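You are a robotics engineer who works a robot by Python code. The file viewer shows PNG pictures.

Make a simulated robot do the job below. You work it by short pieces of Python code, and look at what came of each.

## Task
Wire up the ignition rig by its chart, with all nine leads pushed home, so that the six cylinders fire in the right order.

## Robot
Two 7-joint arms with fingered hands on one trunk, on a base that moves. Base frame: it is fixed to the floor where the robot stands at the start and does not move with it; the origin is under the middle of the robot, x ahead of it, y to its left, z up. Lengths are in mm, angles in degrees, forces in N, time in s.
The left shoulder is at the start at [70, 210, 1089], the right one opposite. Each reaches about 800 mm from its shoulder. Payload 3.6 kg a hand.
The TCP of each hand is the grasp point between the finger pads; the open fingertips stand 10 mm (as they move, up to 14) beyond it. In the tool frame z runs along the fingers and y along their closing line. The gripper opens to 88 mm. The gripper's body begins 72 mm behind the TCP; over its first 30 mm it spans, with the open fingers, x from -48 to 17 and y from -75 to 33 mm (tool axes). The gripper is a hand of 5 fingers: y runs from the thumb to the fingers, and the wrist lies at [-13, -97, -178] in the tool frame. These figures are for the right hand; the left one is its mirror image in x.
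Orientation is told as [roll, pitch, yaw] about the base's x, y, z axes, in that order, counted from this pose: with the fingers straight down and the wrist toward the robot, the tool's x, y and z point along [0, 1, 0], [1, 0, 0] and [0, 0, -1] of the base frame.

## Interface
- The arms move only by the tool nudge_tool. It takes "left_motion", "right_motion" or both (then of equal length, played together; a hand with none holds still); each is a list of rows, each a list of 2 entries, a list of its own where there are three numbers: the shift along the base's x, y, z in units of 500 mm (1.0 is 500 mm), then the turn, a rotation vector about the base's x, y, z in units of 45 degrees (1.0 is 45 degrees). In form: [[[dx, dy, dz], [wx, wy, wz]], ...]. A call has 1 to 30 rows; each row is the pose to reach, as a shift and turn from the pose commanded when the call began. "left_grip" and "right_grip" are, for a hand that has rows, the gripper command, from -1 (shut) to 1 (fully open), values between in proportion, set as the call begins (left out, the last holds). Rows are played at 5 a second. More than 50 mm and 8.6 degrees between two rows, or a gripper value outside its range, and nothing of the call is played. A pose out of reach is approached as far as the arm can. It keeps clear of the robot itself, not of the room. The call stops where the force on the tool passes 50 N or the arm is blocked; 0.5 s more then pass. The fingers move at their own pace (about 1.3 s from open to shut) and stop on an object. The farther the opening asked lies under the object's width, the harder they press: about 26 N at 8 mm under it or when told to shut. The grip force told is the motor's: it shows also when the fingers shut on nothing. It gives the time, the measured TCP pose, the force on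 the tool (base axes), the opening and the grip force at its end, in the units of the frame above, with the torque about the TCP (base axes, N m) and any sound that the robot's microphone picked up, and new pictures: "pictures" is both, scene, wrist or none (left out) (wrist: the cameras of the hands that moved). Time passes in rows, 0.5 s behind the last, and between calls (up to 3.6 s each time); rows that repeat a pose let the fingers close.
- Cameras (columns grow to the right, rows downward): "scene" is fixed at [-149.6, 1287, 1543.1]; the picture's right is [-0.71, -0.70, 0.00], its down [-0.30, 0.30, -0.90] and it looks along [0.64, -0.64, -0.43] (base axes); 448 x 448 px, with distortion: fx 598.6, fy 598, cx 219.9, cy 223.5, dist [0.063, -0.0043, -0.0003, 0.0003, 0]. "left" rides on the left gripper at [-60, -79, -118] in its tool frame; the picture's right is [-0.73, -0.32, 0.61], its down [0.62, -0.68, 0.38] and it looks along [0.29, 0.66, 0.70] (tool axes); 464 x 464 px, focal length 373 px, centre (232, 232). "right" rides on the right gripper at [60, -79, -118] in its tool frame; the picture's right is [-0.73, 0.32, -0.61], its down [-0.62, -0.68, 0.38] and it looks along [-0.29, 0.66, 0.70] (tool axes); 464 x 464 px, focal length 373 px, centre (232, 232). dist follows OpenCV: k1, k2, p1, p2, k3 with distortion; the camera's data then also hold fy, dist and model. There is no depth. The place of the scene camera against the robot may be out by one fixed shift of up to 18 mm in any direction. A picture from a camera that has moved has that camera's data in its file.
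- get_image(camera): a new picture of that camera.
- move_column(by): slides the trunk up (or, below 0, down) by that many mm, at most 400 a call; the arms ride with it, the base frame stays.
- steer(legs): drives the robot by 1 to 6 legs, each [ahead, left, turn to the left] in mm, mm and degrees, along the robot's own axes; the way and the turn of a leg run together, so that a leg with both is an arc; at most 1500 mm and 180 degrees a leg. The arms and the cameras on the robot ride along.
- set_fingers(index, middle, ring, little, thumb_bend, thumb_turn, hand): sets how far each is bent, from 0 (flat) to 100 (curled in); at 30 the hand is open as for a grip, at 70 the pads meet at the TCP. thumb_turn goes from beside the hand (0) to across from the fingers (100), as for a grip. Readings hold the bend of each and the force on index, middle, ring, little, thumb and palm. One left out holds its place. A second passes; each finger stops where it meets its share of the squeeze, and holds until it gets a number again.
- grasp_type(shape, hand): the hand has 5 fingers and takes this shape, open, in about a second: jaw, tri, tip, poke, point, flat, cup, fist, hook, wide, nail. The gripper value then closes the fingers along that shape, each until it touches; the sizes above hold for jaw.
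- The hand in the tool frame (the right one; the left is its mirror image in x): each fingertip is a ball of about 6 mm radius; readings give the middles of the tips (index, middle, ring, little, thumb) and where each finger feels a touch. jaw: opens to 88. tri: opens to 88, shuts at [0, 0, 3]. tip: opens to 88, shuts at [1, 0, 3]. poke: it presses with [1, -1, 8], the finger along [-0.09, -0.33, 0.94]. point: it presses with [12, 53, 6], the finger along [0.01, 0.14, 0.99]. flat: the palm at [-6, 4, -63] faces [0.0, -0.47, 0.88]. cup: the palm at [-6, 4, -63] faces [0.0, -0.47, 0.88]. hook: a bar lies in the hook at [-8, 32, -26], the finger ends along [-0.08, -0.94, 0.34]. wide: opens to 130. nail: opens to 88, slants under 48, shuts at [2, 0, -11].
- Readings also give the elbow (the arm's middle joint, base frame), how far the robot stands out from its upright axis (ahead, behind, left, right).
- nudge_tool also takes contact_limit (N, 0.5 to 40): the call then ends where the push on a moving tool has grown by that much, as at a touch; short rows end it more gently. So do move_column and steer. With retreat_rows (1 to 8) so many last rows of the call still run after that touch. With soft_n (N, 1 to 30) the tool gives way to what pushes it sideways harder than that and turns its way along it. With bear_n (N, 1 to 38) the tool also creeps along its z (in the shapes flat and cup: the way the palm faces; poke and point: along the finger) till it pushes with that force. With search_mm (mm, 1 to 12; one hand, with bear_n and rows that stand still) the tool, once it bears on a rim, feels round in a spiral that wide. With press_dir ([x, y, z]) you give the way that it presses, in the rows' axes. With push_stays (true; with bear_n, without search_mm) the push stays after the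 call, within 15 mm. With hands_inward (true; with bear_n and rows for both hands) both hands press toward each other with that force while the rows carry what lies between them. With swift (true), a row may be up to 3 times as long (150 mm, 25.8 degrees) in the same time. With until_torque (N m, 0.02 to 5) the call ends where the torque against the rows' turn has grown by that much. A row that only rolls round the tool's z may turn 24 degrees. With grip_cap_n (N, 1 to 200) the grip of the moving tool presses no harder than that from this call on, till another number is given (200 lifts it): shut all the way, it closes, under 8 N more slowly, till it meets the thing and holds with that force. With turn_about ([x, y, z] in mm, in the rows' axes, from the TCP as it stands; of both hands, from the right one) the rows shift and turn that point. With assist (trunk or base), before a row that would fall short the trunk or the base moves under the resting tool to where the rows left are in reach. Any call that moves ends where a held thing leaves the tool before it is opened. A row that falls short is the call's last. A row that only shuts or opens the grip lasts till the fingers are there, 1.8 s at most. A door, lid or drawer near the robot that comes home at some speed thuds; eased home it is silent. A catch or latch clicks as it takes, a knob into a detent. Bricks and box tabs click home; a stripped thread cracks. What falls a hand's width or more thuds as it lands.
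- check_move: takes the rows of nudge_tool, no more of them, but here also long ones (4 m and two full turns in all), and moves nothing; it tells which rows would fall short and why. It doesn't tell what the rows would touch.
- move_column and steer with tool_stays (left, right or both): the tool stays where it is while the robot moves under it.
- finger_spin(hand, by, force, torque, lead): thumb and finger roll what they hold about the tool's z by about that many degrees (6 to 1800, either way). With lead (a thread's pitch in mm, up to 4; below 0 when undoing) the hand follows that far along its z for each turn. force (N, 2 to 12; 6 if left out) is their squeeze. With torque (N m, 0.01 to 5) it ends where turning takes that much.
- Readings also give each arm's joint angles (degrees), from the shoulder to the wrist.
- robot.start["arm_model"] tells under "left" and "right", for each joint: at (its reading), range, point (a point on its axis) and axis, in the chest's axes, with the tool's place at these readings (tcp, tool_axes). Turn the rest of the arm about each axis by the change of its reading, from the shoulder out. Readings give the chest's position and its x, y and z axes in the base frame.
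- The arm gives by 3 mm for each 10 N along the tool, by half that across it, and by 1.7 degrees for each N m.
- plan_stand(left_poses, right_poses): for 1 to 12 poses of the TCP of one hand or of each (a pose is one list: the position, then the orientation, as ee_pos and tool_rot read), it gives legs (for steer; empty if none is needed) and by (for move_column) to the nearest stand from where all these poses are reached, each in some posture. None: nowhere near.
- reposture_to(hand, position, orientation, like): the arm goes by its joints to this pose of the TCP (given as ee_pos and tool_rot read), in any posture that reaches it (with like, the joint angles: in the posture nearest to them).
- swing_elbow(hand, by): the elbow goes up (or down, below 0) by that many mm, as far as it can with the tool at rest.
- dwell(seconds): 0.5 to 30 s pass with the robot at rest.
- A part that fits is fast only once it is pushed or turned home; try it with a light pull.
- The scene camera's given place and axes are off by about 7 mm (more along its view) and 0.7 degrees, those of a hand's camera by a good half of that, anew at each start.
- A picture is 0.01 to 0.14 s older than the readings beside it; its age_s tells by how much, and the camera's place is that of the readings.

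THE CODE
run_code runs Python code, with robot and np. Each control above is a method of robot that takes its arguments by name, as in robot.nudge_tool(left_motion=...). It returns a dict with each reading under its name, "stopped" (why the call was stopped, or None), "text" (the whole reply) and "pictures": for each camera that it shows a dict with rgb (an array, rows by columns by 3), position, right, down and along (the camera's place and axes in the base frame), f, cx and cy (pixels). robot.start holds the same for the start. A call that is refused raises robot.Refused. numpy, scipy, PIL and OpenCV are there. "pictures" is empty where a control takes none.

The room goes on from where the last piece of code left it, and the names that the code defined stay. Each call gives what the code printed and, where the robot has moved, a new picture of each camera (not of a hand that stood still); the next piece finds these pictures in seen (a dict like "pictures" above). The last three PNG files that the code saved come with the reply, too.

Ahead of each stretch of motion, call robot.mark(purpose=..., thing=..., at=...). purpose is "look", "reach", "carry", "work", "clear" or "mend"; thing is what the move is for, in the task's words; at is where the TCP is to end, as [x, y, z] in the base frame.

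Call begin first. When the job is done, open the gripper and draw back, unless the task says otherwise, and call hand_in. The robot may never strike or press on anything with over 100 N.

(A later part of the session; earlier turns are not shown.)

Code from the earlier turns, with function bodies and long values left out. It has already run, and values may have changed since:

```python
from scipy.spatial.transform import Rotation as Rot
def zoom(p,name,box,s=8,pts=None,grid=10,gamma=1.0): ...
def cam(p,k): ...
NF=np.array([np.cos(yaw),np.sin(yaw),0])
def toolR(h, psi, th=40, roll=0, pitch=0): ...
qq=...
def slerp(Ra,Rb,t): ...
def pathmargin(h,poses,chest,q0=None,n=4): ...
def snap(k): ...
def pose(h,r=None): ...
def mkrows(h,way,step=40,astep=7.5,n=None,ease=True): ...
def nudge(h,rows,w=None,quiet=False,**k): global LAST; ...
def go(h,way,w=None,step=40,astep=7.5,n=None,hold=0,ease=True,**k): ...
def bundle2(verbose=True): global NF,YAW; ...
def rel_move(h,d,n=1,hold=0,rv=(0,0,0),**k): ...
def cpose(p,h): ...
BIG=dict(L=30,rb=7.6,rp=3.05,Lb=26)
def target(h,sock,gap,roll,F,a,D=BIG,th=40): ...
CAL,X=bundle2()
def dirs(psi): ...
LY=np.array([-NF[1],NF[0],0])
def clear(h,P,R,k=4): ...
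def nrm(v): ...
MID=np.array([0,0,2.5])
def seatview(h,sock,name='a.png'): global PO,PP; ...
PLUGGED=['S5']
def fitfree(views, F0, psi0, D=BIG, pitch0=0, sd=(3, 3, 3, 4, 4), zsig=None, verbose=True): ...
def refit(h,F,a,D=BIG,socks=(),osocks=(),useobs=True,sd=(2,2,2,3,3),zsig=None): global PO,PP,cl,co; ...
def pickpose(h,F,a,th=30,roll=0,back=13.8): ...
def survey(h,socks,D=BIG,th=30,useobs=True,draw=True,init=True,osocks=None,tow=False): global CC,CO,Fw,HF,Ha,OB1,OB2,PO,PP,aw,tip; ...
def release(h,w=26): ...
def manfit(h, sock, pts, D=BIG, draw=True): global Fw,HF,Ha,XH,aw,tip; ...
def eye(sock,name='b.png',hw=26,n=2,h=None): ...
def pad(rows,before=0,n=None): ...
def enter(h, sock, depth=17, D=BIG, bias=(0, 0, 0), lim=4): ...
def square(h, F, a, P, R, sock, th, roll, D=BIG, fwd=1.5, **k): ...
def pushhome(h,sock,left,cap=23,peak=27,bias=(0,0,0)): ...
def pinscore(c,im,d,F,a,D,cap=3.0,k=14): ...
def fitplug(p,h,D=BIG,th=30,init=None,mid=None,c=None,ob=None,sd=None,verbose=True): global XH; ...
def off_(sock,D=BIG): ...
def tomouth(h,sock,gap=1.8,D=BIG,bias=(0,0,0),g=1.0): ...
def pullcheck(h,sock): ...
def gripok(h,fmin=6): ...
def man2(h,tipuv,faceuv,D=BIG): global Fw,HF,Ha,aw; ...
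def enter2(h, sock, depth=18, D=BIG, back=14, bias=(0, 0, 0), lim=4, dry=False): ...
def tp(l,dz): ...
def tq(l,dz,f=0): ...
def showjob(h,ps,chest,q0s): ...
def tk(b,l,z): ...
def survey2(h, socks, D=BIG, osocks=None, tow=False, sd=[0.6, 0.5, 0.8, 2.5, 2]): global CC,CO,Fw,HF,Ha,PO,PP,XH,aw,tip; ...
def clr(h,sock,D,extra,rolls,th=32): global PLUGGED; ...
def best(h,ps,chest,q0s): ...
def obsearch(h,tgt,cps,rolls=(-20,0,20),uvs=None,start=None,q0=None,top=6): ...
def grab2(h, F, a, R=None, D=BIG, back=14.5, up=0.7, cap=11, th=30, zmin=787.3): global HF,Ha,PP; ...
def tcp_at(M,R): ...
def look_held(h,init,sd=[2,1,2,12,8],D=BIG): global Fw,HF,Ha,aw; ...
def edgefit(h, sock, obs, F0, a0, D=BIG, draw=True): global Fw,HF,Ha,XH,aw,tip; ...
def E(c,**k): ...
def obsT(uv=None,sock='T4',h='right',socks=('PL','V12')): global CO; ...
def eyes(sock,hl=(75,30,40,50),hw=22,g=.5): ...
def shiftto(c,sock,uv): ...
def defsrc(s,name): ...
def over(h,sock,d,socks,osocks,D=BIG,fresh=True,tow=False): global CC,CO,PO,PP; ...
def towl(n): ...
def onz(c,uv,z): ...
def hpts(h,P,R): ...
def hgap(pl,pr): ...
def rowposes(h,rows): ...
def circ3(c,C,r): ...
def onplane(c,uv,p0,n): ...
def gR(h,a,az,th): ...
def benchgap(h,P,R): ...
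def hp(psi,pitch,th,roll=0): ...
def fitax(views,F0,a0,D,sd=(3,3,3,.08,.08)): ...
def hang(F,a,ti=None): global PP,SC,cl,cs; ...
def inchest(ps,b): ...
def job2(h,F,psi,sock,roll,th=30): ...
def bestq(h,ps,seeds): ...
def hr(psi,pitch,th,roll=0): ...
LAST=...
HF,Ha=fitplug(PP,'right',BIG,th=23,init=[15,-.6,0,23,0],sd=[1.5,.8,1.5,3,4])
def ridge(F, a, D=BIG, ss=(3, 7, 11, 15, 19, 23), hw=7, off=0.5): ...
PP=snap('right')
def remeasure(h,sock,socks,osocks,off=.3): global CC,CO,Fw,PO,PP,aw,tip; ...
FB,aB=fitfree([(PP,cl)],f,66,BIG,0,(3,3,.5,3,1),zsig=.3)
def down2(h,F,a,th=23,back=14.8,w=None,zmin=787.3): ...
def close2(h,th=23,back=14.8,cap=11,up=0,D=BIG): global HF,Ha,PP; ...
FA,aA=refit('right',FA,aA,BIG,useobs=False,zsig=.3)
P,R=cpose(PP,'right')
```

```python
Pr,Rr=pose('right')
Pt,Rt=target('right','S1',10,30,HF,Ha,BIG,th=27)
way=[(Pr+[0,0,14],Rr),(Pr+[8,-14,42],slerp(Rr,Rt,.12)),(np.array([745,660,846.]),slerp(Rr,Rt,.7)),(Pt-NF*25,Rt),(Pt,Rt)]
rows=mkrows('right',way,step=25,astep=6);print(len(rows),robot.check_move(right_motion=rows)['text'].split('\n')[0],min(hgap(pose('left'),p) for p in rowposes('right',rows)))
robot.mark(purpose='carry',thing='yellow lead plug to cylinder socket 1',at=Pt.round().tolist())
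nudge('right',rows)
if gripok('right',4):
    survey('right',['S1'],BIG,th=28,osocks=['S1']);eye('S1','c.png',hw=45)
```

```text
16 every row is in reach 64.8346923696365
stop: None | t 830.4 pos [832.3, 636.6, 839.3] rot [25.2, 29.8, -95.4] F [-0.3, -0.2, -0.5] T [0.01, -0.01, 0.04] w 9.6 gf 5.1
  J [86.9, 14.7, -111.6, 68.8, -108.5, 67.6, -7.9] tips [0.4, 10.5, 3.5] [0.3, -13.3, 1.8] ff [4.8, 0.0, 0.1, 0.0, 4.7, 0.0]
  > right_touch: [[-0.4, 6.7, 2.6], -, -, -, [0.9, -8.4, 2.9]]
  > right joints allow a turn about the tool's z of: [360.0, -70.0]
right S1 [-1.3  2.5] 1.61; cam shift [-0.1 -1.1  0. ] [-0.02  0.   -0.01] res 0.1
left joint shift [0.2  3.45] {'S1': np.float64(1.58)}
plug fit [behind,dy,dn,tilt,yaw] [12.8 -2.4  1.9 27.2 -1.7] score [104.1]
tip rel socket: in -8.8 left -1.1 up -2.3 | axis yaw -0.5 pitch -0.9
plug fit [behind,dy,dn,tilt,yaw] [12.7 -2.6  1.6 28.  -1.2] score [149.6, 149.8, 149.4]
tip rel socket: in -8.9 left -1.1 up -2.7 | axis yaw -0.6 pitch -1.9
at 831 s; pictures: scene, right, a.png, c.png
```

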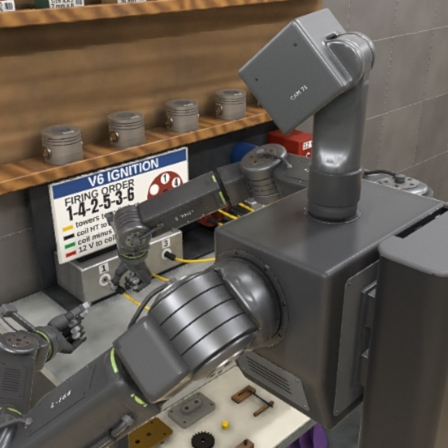

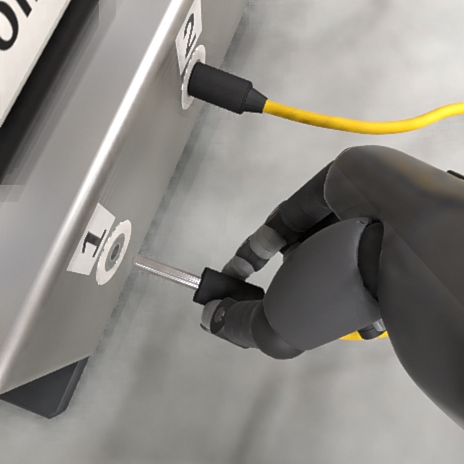

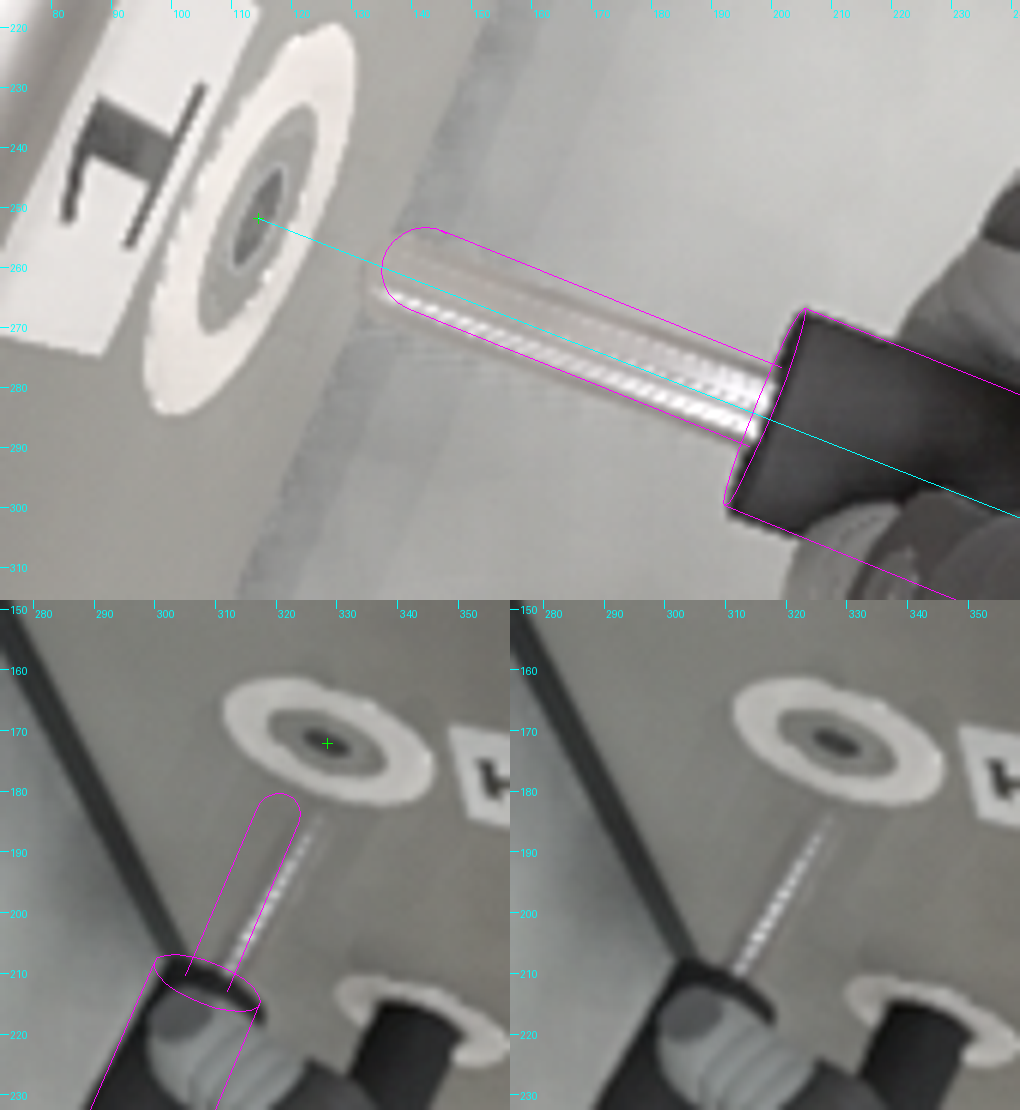

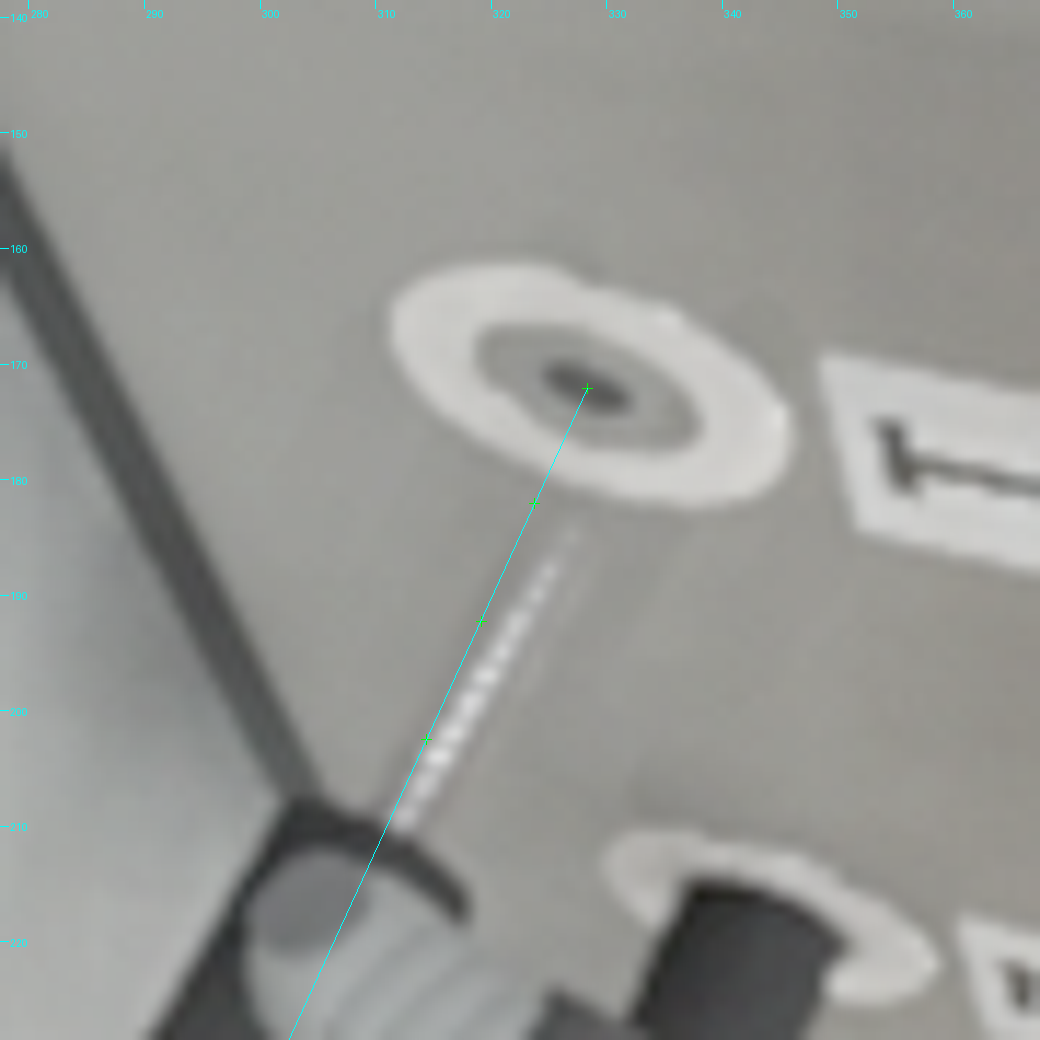

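```python
manfit('right','S1',[(325.3,187.7),(319.4,197),(310.6,212.4)])
ok=remeasure('right','S1',['S1'],['S1'],off=0)
```

```text
manual fit [12.6 -2.7  1.5 21.1 -5.6] 104.9
tip rel socket: in -9.0 left -0.8 up 3.4 | axis yaw -0.1 pitch 6.2
right S1 [-1.3  2.3] 1.60; cam shift [-0.1 -1.1  0. ] [-0.02  0.   -0.01] res 0.1
left joint shift [0.2  3.55] {'S1': np.float64(1.58)}
tip rel socket: in -9.1 left -0.5 up 3.5 | axis yaw -0.1 pitch 6.3
ridge [[3.0, -0.1, 22.6], [7.0, -0.0, 38.6], [11.0, -0.0, 49.8], [15.0, -0.0, 53.0], [19.0, -0.0, 49.5], [23.0, -0.1, 36.8]]
manual fit [13.  -2.7  1.6 21.3 -6.9] 105.0
tip rel socket: in -8.8 left 0.5 up 3.9 | axis yaw 1.1 pitch 6.8
at 834 s; pictures: a.png
```

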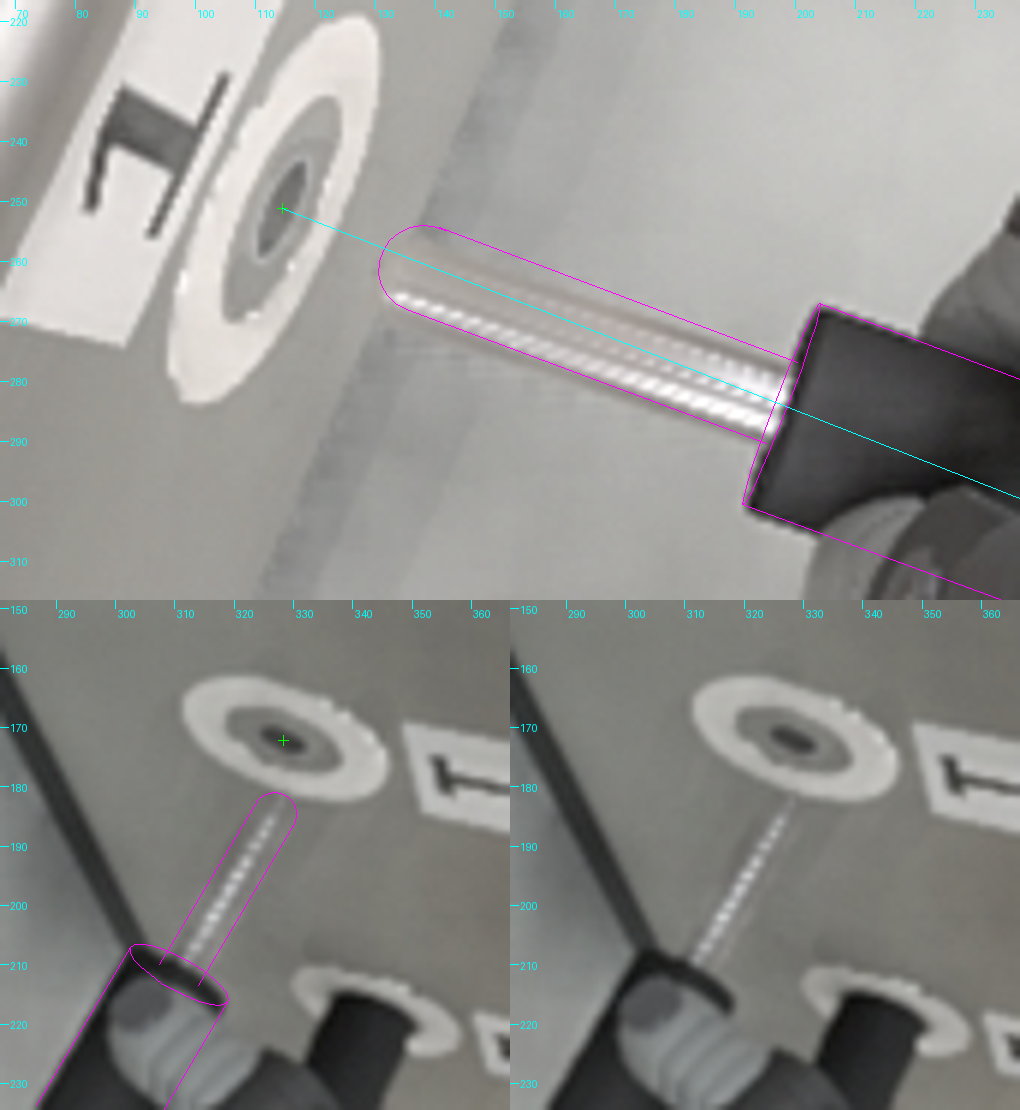

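```python
ok=remeasure('right','S1',['S1'],['S1'],off=0)
if ok and off_('S1')<7:
    robot.mark(purpose='work',thing='yellow lead plug into cylinder socket 1',at=(X['S1']-NF*25).round().tolist())
    tomouth('right','S1',2.2)
    ok=remeasure('right','S1',['S1'],['S1'],off=0)
    if ok and off_('S1')<2.5:
        enter2('right','S1',19,BIG,back=13.2,lim=4.5)
        over('right','S1',19,['S1'],['S1'])
```

```text
right S1 [-1.4  2.4] 1.59; cam shift [-0.2 -1.1 -0. ] [-0.02  0.   -0.01] res 0.1
left joint shift [0.25 3.55] {'S1': np.float64(1.55)}
tip rel socket: in -8.9 left 0.4 up 3.9 | axis yaw 1.1 pitch 6.8
ridge [[3.0, -0.1, 26.3], [7.0, -0.0, 43.2], [11.0, -0.1, 54.9], [15.0, -0.1, 41.6], [19.0, -0.0, 40.5], [23.0, -0.0, 19.9]]
manual fit [13.3 -2.6  1.7 21.1 -6.1] 103.2
tip rel socket: in -8.5 left -0.2 up 3.6 | axis yaw 0.3 pitch 6.6
stop: None | t 838.7 pos [838.8, 636.6, 837.2] rot [25.0, 29.8, -95.3] F [-1.0, 1.0, -0.8] T [0.02, -0.03, 0.0] w 10.1 gf 5.2
  J [86.3, 13.7, -111.4, 66.1, -108.1, 67.1, -9.6] tips [0.4, 10.5, 3.5] [0.8, -12.9, 2.4] ff [5.1, 0.0, 0.1, 0.0, 4.9, 0.0]
  > right_touch: [[0.2, 6.3, 2.7], -, -, -, [0.8, -9.1, 3.8]]
  > right joints allow a turn about the tool's z of: [80.0, -70.0]
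right S1 [1.  2.3] 1.41; cam shift [ 0.7 -0.7  0.2] [-0.01 -0.01 -0.  ] res 0.1
left joint shift [0.25 3.6 ] {'S1': np.float64(1.42)}
tip rel socket: in -1.9 left -0.0 up 0.4 | axis yaw 0.5 pitch 6.5
ridge [[3.0, 0.1, 26.0], [7.0, 0.1, 51.4], [11.0, 0.1, 50.8], [15.0, -0.1, 59.3], [19.0, -0.2, 49.9], [23.0, -0.4, 31.1]]
manual fit [13.3 -2.8  1.2 22.5 -7.9] 110.9
tip rel socket: in -1.9 left 1.6 up 0.6 | axis yaw 2.7 pitch 6.1
stop: stopped in row 8 (right hand): the force on the tool changed by as much as was asked; the commanded pose now lies on the row's line, as far along as the tool got | t 841.9 pos [854.9, 637.3, 839.6] rot [25.2, 29.7, -95.2] F [3.8, -1.0, -1.8] T [-0.01, -0.02, 0.02] w 9.0 gf 8.2
  J [85.7, 11.5, -110.5, 60.2, -106.8, 66.7, -13.5] tips [1.6, 9.0, 3.5] [2.6, -12.3, 2.4] ff [8.0, 0.0, 0.0, 0.0, 7.6, 0.0]
  > right_touch: [[1.4, 5.9, 2.8], -, -, -, [2.1, -9.0, 3.3]]
  > right joints allow a turn about the tool's z of: [50.0, -70.0]
  > stopped in row 8 (right hand): the force on the tool changed by as much as was asked; the commanded pose now lies on the row's line, as far along as the tool got
right S1 [2.6 2.9] 1.08; cam shift [ 1.4 -0.8  0.2] [-0.01 -0.02 -0.  ] res 0.1
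left joint shift [0.6  3.95] {'S1': np.float64(1.17)}
at 842 s; pictures: scene, right, a.png, b.png, c.png
```

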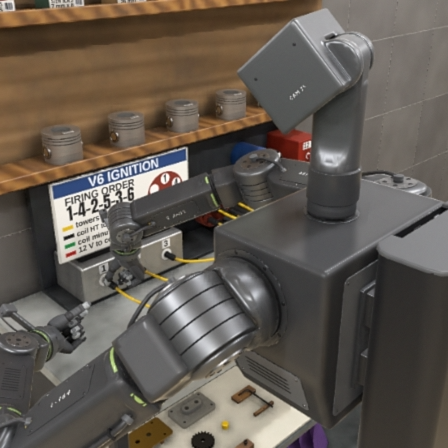

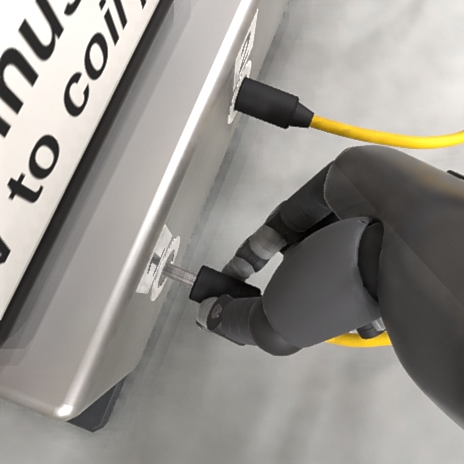

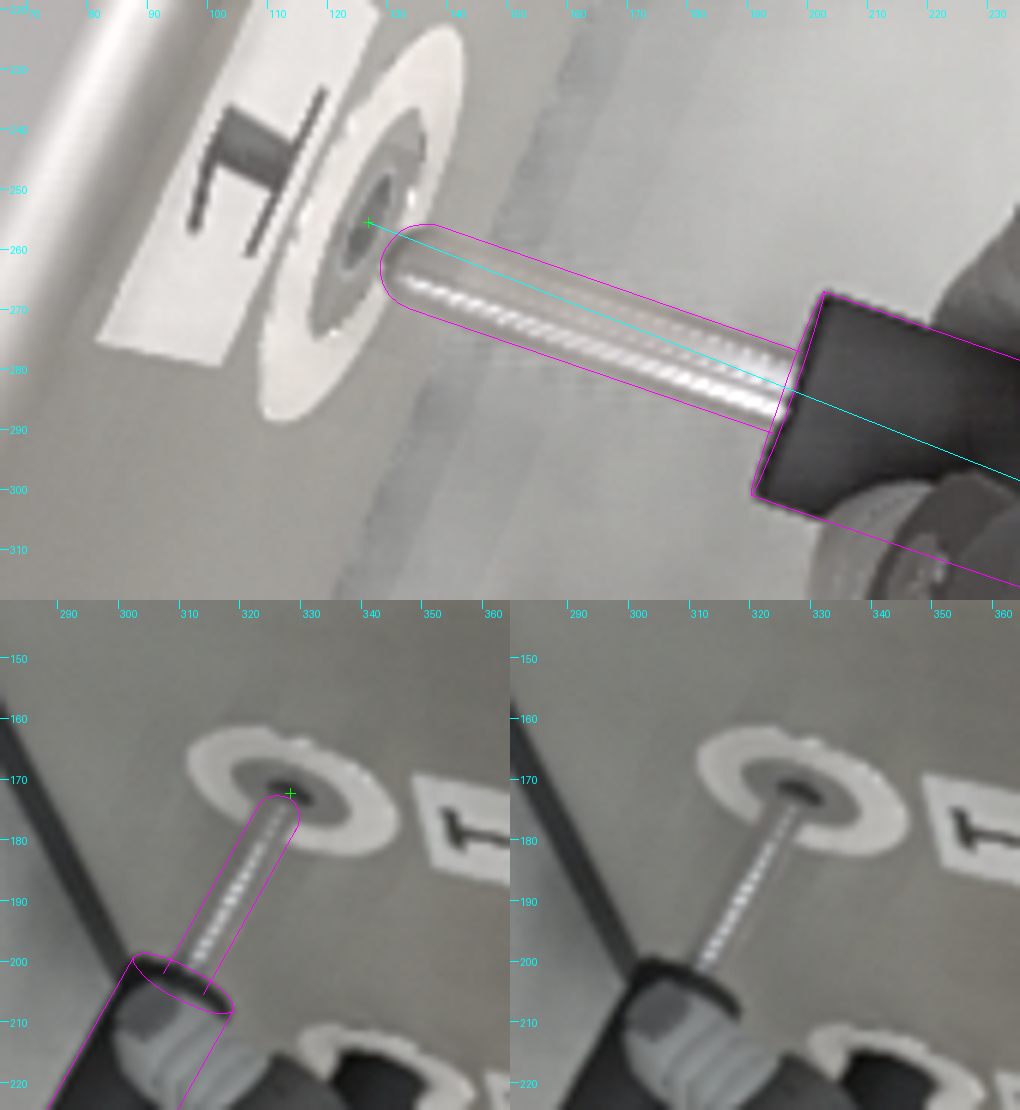

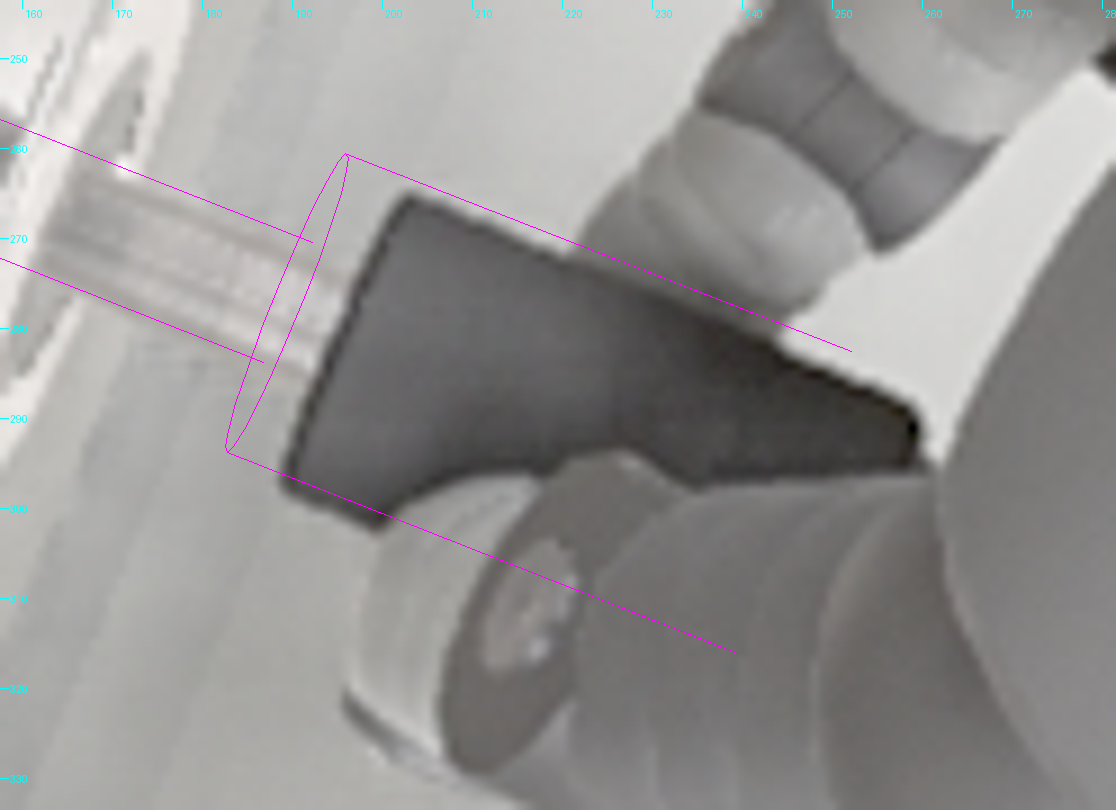

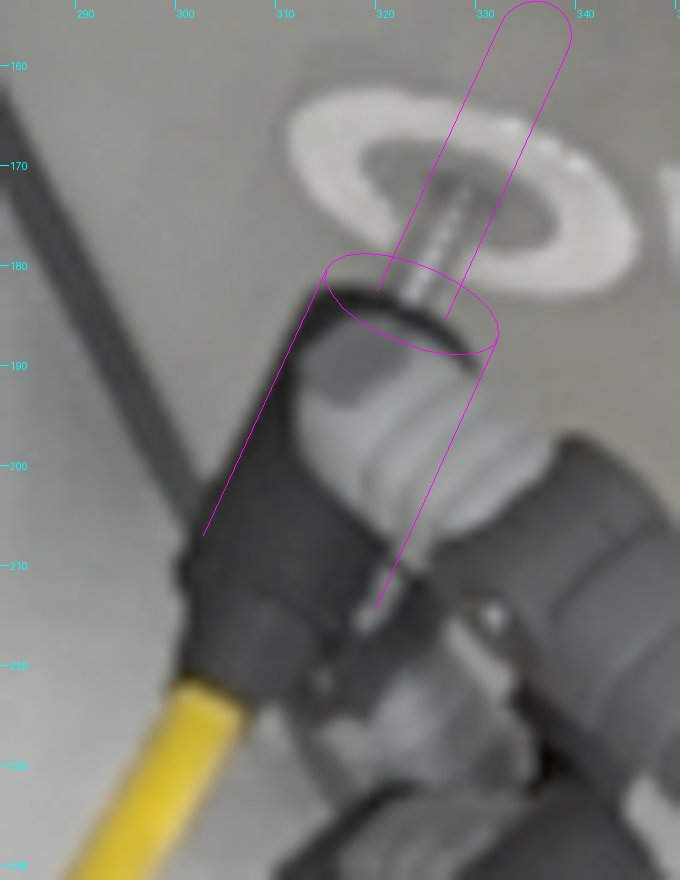

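```python
Pr,Rr=pose('right');Mw=Pr+Rr@MID
for dth in(0,7,-7):
    Rn=Rot.from_rotvec(Rr[:,1]*np.radians(dth)).as_matrix()@Rr
    print(dth,np.degrees(np.arctan2((Rn.T@NF)[2],(Rn.T@NF)[0])).round(1),clear('right',Mw+NF*19-Rn@MID,Rn))
```

```text
0 26.6 [(9, 'pip1', 'bankL'), (11, 'cam', 'chart'), (16, 'th2', 'bankL'), (20, 'k1', 'bankL')]
7 33.6 [(12, 'pip1', 'bankL'), (20, 'th2', 'bankL'), (26, 'k1', 'bankL'), (26, 'pip2', 'bankL')]
-7 19.6 [(-6, 'cam', 'chart'), (6, 'pip1', 'bankL'), (12, 'th2', 'bankL'), (13, 'k1', 'bankL')]
at 842 s; pictures: none, as the robot has not moved
```

```python
robot.mark(purpose='work',thing='push the yellow plug home in cylinder socket 1',at=(X['S1']-NF*14).round().tolist())
Rn=Rot.from_rotvec(Rr[:,1]*np.radians(7)).as_matrix()@Rr
go('right',[(Mw+NF*1.2-Rn@MID,Rn)],n=3,ease=False,quiet=True);print(LAST['right_wrist_force'],LAST['right_finger forces'])
print(pushhome('right','S1',14.5,cap=23,bias=LY*1.5))
```

```text
[1.2, -0.5, -1.1] [7.8, 0.0, 0.0, 0.1, 6.8, 0.0]
stop: None | t 845.5 pos [874.4, 636.6, 841.1] rot [31.6, 30.0, -95.8] F [-16.3, -2.9, -0.6] T [-0.03, 0.05, -0.09] w 8.7 gf 22.9
  J [84.4, 8.4, -111.5, 54.9, -110.8, 64.3, -8.7] tips [0.8, 9.8, 3.0] [-2.6, -9.7, 2.3] ff [24.2, 0.1, 0.0, 0.0, 20.5, 0.1]
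  > right_touch: [[0.3, 8.5, 2.9], -, -, -, [-0.6, -8.0, 2.8]]
  > right joints allow a turn about the tool's z of: [40.0, -70.0]
  > heard: snap
True
at 845 s; pictures: scene, right, a.png
```

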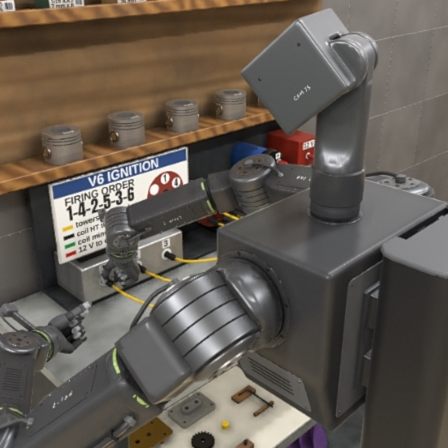

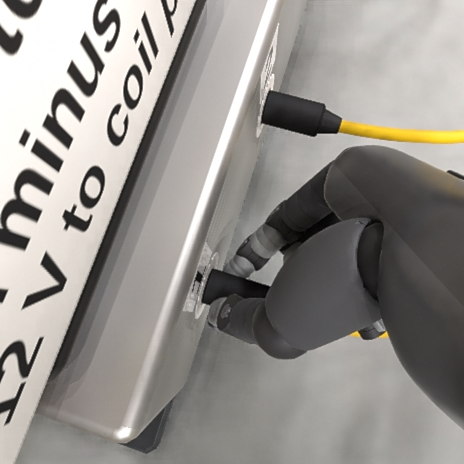

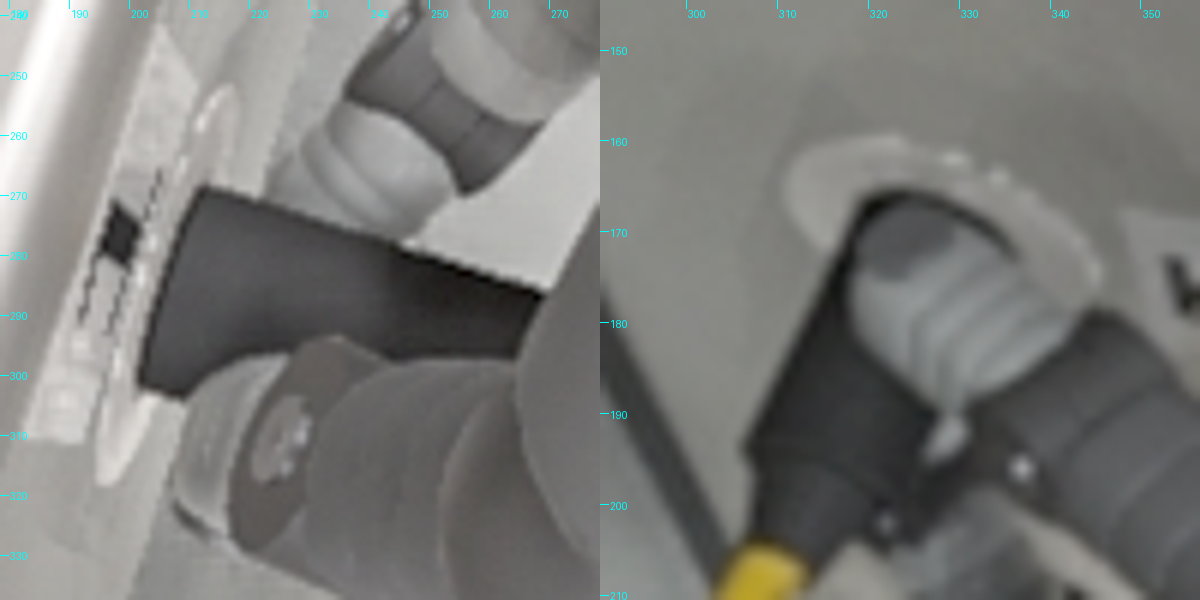

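```python
pullcheck('right','S1');seatview('right','S1')
PO=snap('left');co=cam(PO,'left');zoom(PO,'b.png',(0,0,464,464),2,grid=40)
print(co.proj(FB))
```

```text
pull 4.9 N False [870.8, 637.0, 839.7] []
[-40.28048723 476.62704999]
at 847 s; pictures: scene, right, a.png, b.png
```

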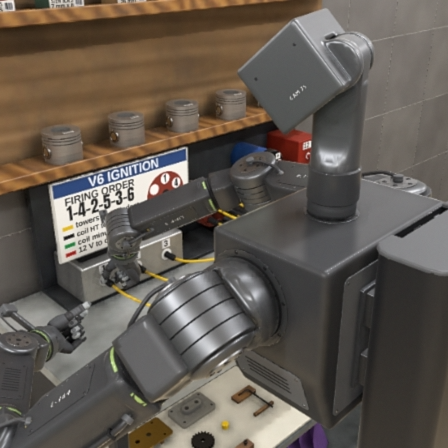

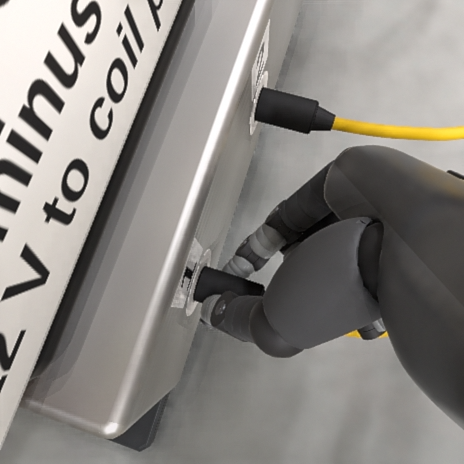

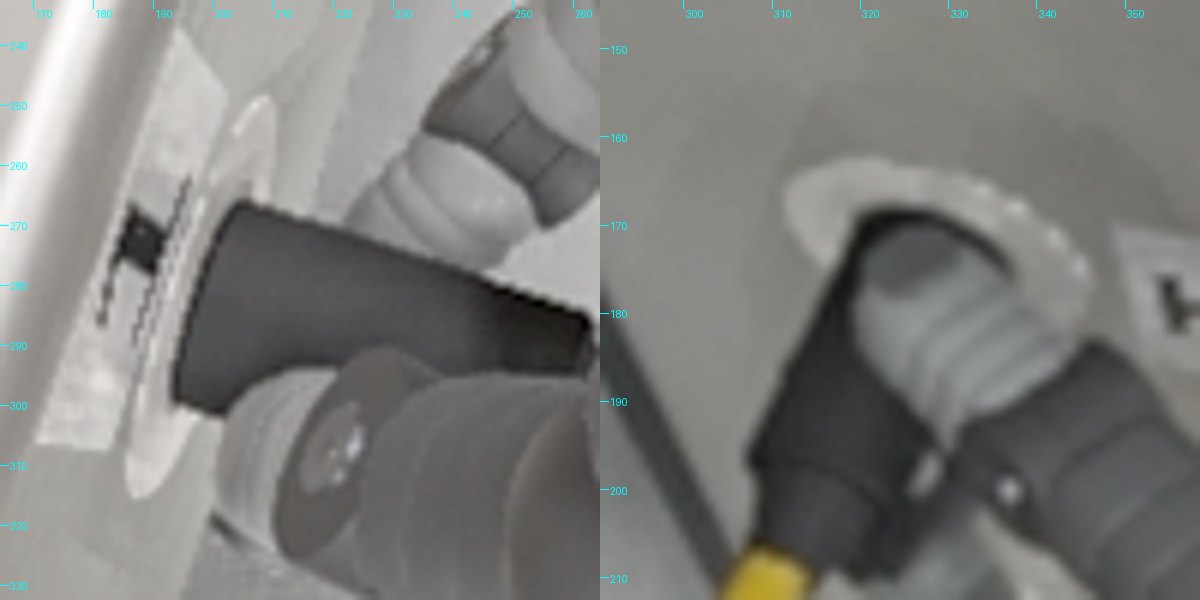

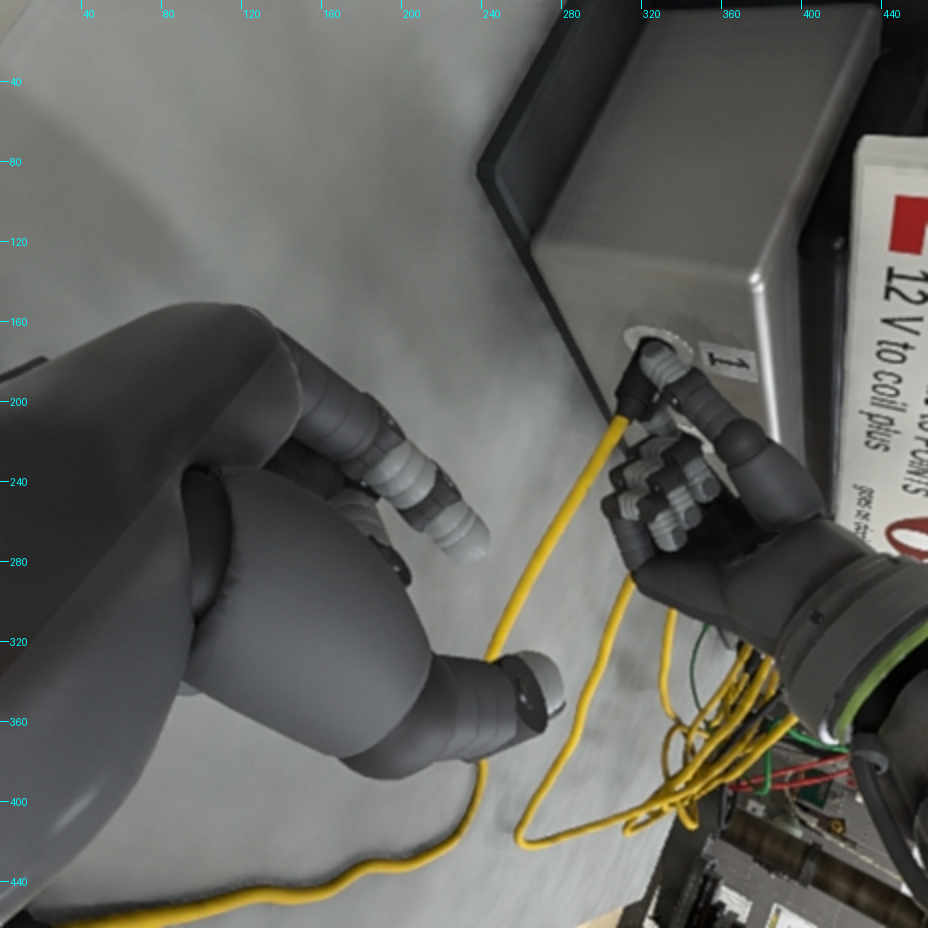

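```python
PLUGGED.append('S1')
print([onz(co,uv,783).round().tolist() for uv in[(241,390),(232,415),(210,430),(170,440),(120,448),(70,458),(30,463)]])
chest=np.array(LAST['chest position']);qR=LAST['right_joint angles'];qL=LAST['left_joint angles'];print(chest)
Pr,Rr=pose('right');Pk,Rk=pickpose('right',FB,aB,th=23,roll=0,back=14.8)
for dz in(0,50,100):
  for roll in(10,20,30):
    R1=toolR('right',YAW,27,roll);P1=X['T1']-NF*54-R1@MID;R2=toolR('right',YAW,34,roll)
    ps=[(Pr,Rr),(Pr-Rr[:,2]*50,Rr),(Pk+[0,0,60],Rk),(Pk,Rk),(Pk+[0,-20,70],Rk),(np.array([680,520,930.]),slerp(Rk,R1,.6)),(P1-NF*30,R1),(P1+NF*25,R1),(P1+NF*42,R2)]
    pm=pathmargin('right',ps,chest+[0,0,dz],qR,n=6)
    print(dz,roll,[round(m) for m,q in pm],pm[-2][1],clear('right',P1+NF*25,R1,3),clear('right',P1+NF*42,R2,3) if dz==0 else '')
print('gap at pick',hgap(pose('left'),(Pk,Rk)),hgap(pose('left'),(Pk+[0,0,60],Rk)))
```

```text
[[668.0, 476.0, 783.0], [638.0, 471.0, 783.0], [624.0, 513.0, 783.0], [621.0, 589.0, 783.0], [622.0, 658.0, 783.0], [622.0, 706.0, 783.0], [623.0, 736.0, 783.0]]
[ 192.6  712.6 1157.9]
0 10 [17, 14, 10, 9, 10, 3, 6, 11, 14] [  98.   51. -113.   73. -118.   70.  -45.] [(21, 'pip2', 'plugT4'), (22, 'pip3', 'plugT4'), (25, 'pip1', 'plugT4')] [(15, 'pip2', 'plugT4'), (18, 'pip3', 'plugT4'), (19, 'pip1', 'tow')]
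0 20 [17, 14, 10, 9, 10, 5, 10, 14, 18] [  95.   53. -106.   70. -110.   67.  -51.] [(15, 'pip2', 'plugT4'), (17, 'pip3', 'plugT4'), (19, 'pip1', 'plugT4')] [(9, 'pip2', 'plugT4'), (13, 'pip3', 'plugT4'), (15, 'pip4', 'plugT4')]
0 30 [17, 14, 10, 9, 10, 7, 14, 16, 21] [  92.   55. -101.   66. -101.   65.  -57.] [(9, 'pip2', 'plugT4'), (11, 'pip3', 'plugT4'), (12, 'pip1', 'plugT4')] [(3, 'pip2', 'plugT4'), (8, 'pip3', 'plugT4'), (11, 'pip4', 'plugT4')]
50 10 [20, 17, 9, 5, 9, 3, 10, 14, 18] [  90.   50. -110.   71. -122.   67.  -42.] [(21, 'pip2', 'plugT4'), (22, 'pip3', 'plugT4'), (25, 'pip1', 'plugT4')] 
50 20 [20, 17, 9, 5, 9, 5, 15, 18, 22] [  88.   52. -103.   68. -114.   63.  -49.] [(15, 'pip2', 'plugT4'), (17, 'pip3', 'plugT4'), (19, 'pip1', 'plugT4')] 
50 30 [20, 17, 9, 5, 9, 8, 19, 21, 25] [  84.   54.  -97.   64. -104.   60.  -57.] [(9, 'pip2', 'plugT4'), (11, 'pip3', 'plugT4'), (12, 'pip1', 'plugT4')] 
100 10 [25, 19, 7, 0, 5, 3, 14, 19, 23] [  83.   47. -107.   66. -125.   62.  -40.] [(21, 'pip2', 'plugT4'), (22, 'pip3', 'plugT4'), (25, 'pip1', 'plugT4')] 
100 20 [25, 19, 7, 0, 5, 6, 19, 23, 27] [  80.   50. -100.   64. -117.   58.  -48.] [(15, 'pip2', 'plugT4'), (17, 'pip3', 'plugT4'), (19, 'pip1', 'plugT4')] 
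100 30 [25, 19, 7, 0, 5, 10, 24, 26, 31] [  77.   52.  -94.   60. -106.   55.  -57.] [(9, 'pip2', 'plugT4'), (11, 'pip3', 'plugT4'), (12, 'pip1', 'plugT4')] 
gap at pick 83.9786727341415 79.18141960067531
at 847 s; pictures: none, as the robot has not moved
```

```python
print([ (j['range']) for j in robot.start['arm_model']['right']['joints']] if 'joints' in robot.start['arm_model']['right'] else robot.start['arm_model']['right'].keys())
Fg=np.array([624,782,788.2])
for hd in(80,88,95):
  for dz in(-80,-40,0):
    o=[]
    for th,roll in((15,0),(23,0),(30,0),(23,6)):
        Pk,Rk=pickpose('right',Fg,dirs(hd)[0],th=th,roll=roll,back=14.8)
        ps=[(Pr,Rr),(Pr-Rr[:,2]*50,Rr),(Pk+[0,0,60],Rk),(Pk,Rk)]
        pm=pathmargin('right',ps,chest+[0,0,dz],qR,n=8);o.append((round(pm[2][0]),round(pm[3][0])))
        if (th,roll)==(23,0): qq=pm[3][1]
    print(hd,dz,o,qq)
```

```text
dict_keys(['at', 'range', 'point', 'axis', 'slides', 'tcp', 'tool_axes'])
80 -80 [(15, 13), (14, 12), (13, 8), (17, 15)] [  98.   12. -123.  121. -146.   69.  -32.]
80 -40 [(13, 12), (13, 11), (11, 1), (16, 15)] [  90.   12. -124.  117. -153.   70.  -33.]
80 0 [(12, 11), (12, 5), (4, 0), (15, 11)] [  82.   13. -124.  112. -159.   69.  -35.]
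88 -80 [(16, 14), (16, 14), (16, 6), (19, 18)] [  89.   20. -115.  121. -150.   67.  -49.]
88 -40 [(15, 13), (15, 7), (9, 0), (18, 16)] [  81.   20. -114.  117. -157.   66.  -51.]
88 0 [(14, 11), (11, 1), (3, -1), (18, 10)] [  73.   21. -113.  112. -163.   65.  -53.]
95 -80 [(18, 16), (19, 13), (19, 8), (22, 21)] [  82.   25. -107.  120. -151.   63.  -64.]
95 -40 [(17, 14), (17, 7), (12, 3), (21, 17)] [  72.   26. -105.  116. -157.   63.  -67.]
95 0 [(16, 8), (10, 1), (5, -1), (20, 11)] [  63.   26. -102.  111. -163.   61.  -71.]
at 847 s; pictures: none, as the robot has not moved
```

```python
robot.mark(purpose='clear',thing='yellow plug in cylinder socket 1',at=(Pr-Rr[:,2]*45).round().tolist())
release('right',24)
Pr,Rr=pose('right')
Pk,Rk=pickpose('right',Fg,dirs(85)[0],th=18,roll=0,back=14.8)
way=[(Pr-Rr[:,2]*25,Rr),(Pr-Rr[:,2]*55-NF*12,Rr),(np.array([705,675,885.]),slerp(Rr,Rk,.6)),(Pk+[5,-8,58],Rk),(Pk+[0,0,34],Rk)]
rows=mkrows('right',way);ck=robot.check_move(right_motion=rows)['text'].split('\n')[0];gp=min(hgap(pose('left'),p) for p in rowposes('right',rows));print(len(rows),ck,gp)
if 'every row' in ck and gp>30:
    robot.mark(purpose='reach',thing='second plug of the yellow lead for cylinder 1',at=(Pk+[0,0,34]).round().tolist())
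    nudge('right',rows,w=31)
    PP=snap('right');cl=cam(PP,'right');zoom(PP,'a.png',(0,150,464,464),2.5,grid=20,pts=[cl.proj(Fg)])
```

```text
17 every row is in reach 63.3001330943123
stop: None | t 851.9 pos [621.3, 766.9, 827.1] rot [17.9, -0.1, -5.1] F [-0.3, -1.0, 0.5] T [0.01, 0.0, 0.01] w 32.8 gf 0.0
  J [92.0, 11.3, -124.5, 115.1, -149.4, 66.5, -40.1] tips [0.6, 21.7, 3.3] [-1.0, -22.5, 1.7] ff [0.1, 0.1, 0.1, 0.0, 0.0, 0.0]
  > right joints allow a turn about the tool's z of: [360.0, -20.0]
at 852 s; pictures: scene, right, a.png
```

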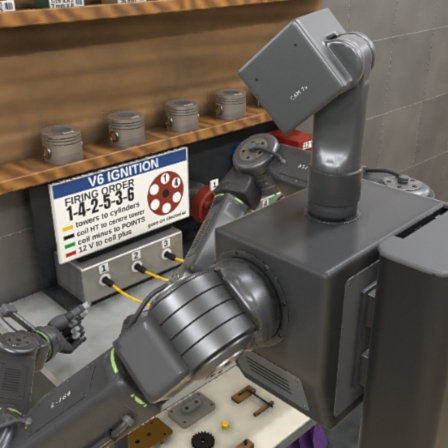

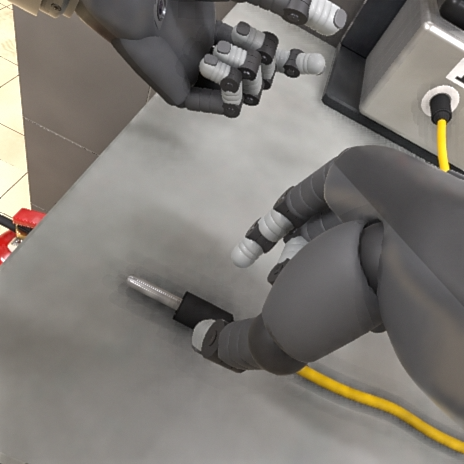

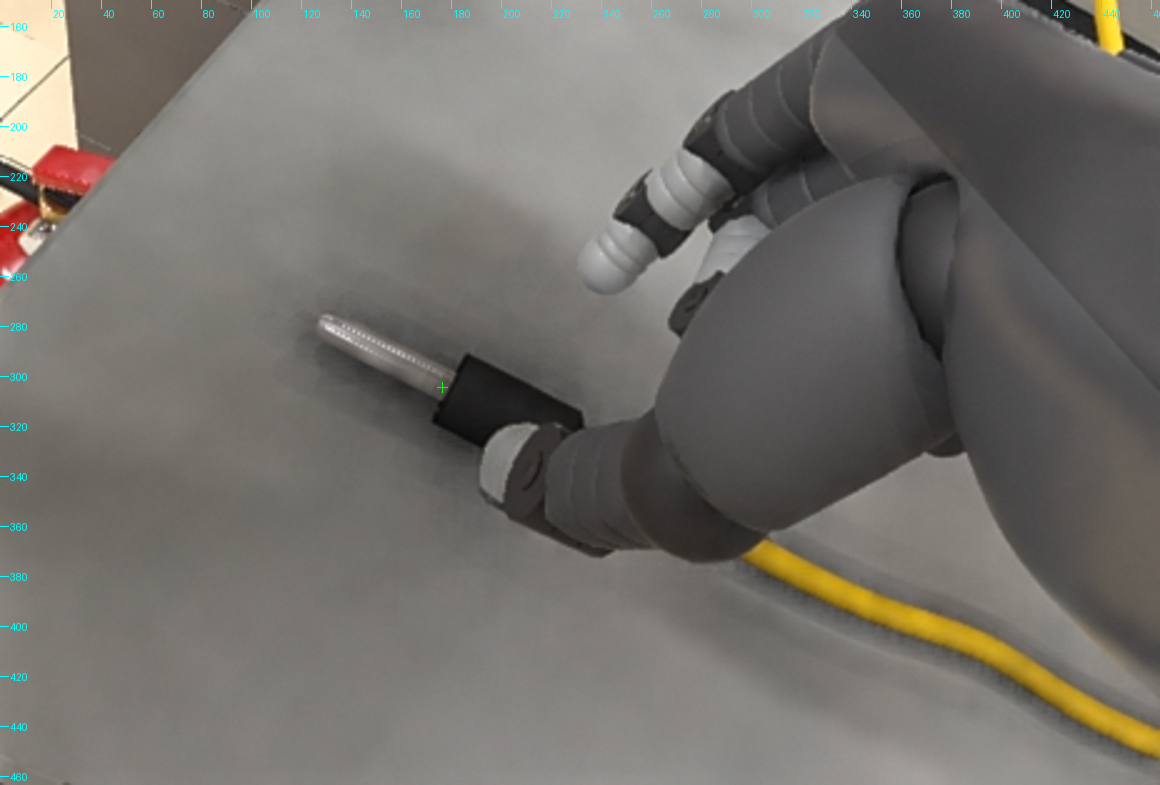

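```python
f=onz(cl,(180,304.5),788.2);FB,aB=fitfree([(PP,cl)],f,84,BIG,0,(3,3,.5,4,1),zsig=.3)
FB,aB=refit('right',FB,aB,BIG,useobs=False,zsig=.3)
for th in(18,21,23):
    Pk,Rk=pickpose('right',FB,aB,th=th,roll=0,back=14.8)
    print(th,Pk.round(1),pathmargin('right',[pose('right'),(Pk,Rk)],np.array(LAST['chest position']),LAST['right_joint angles'])[1])
```

```text
plug at [624.6 780.6 788.1  86.8   0.1] score 112.0
plug at [624.7 780.6 787.9  86.9   0.2] score 113.6
body centre in tool [-10.5   1.3  37.8] axis [ 0.95 -0.03  0.31]
18 [623.8 765.  791.7] (np.float64(7.466400943169248), array([  80.,   15., -119.,  110., -157.,   67.,  -49.]))
21 [623.8 764.9 791.7] (np.float64(3.7567843583437934), array([  77.,   18., -116.,  111., -160.,   66.,  -50.]))
23 [623.8 764.8 791.7] (np.float64(1.350571330934116), array([  74.,   20., -114.,  111., -163.,   65.,  -51.]))
at 852 s; pictures: a.png
```

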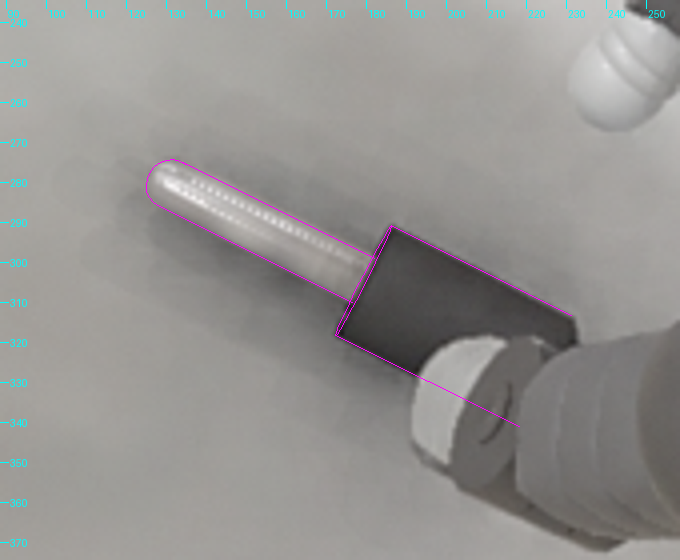

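```python
z=down2('right',FB,aB,th=19,back=15.3)
FB2,aB2=refit('right',FB,aB,BIG,useobs=False,zsig=.3)
P,R=cpose(PP,'right');e=R.T@(FB2-aB2*14.8-P)-MID;print('offset',e.round(1))
if z<791.3 and abs(e[1])<2.5 and abs(e[0])<2.5 and e[2]<1.2: close2('right',th=19,up=-.6)
```

```text
down: True [624.7, 765.5, 789.7] [0.3, 0.1, 0.0] []
plug at [624.6 780.8 787.9  85.5  -0.3] score 109.3
body centre in tool [ 1.9 -2.   2.6] axis [0.94 0.02 0.34]
offset [ 0.6 -2.  -0.3]
stop: None | t 857.0 pos [624.3, 764.8, 790.7] rot [19.5, 0.1, -3.3] F [1.1, 0.8, 1.5] T [-0.01, 0.03, 0.02] w 13.9 gf 4.8
  J [83.8, 13.3, -124.3, 110.4, -157.4, 63.6, -42.3] tips [-0.2, 11.1, 2.6] [1.0, -12.1, 2.3] ff [4.8, 0.0, 0.0, 0.1, 6.1, 0.0]
  > right_touch: [[0.2, 7.8, 2.5], -, -, -, [-0.7, -9.5, 3.6]]
  > right joints allow a turn about the tool's z of: [360.0, -10.0]
plug fit [behind,dy,dn,tilt,yaw] [15.1 -1.4  0.9 24.2  0.4] score [101.1]
at 857 s; pictures: scene, right, a.png
```

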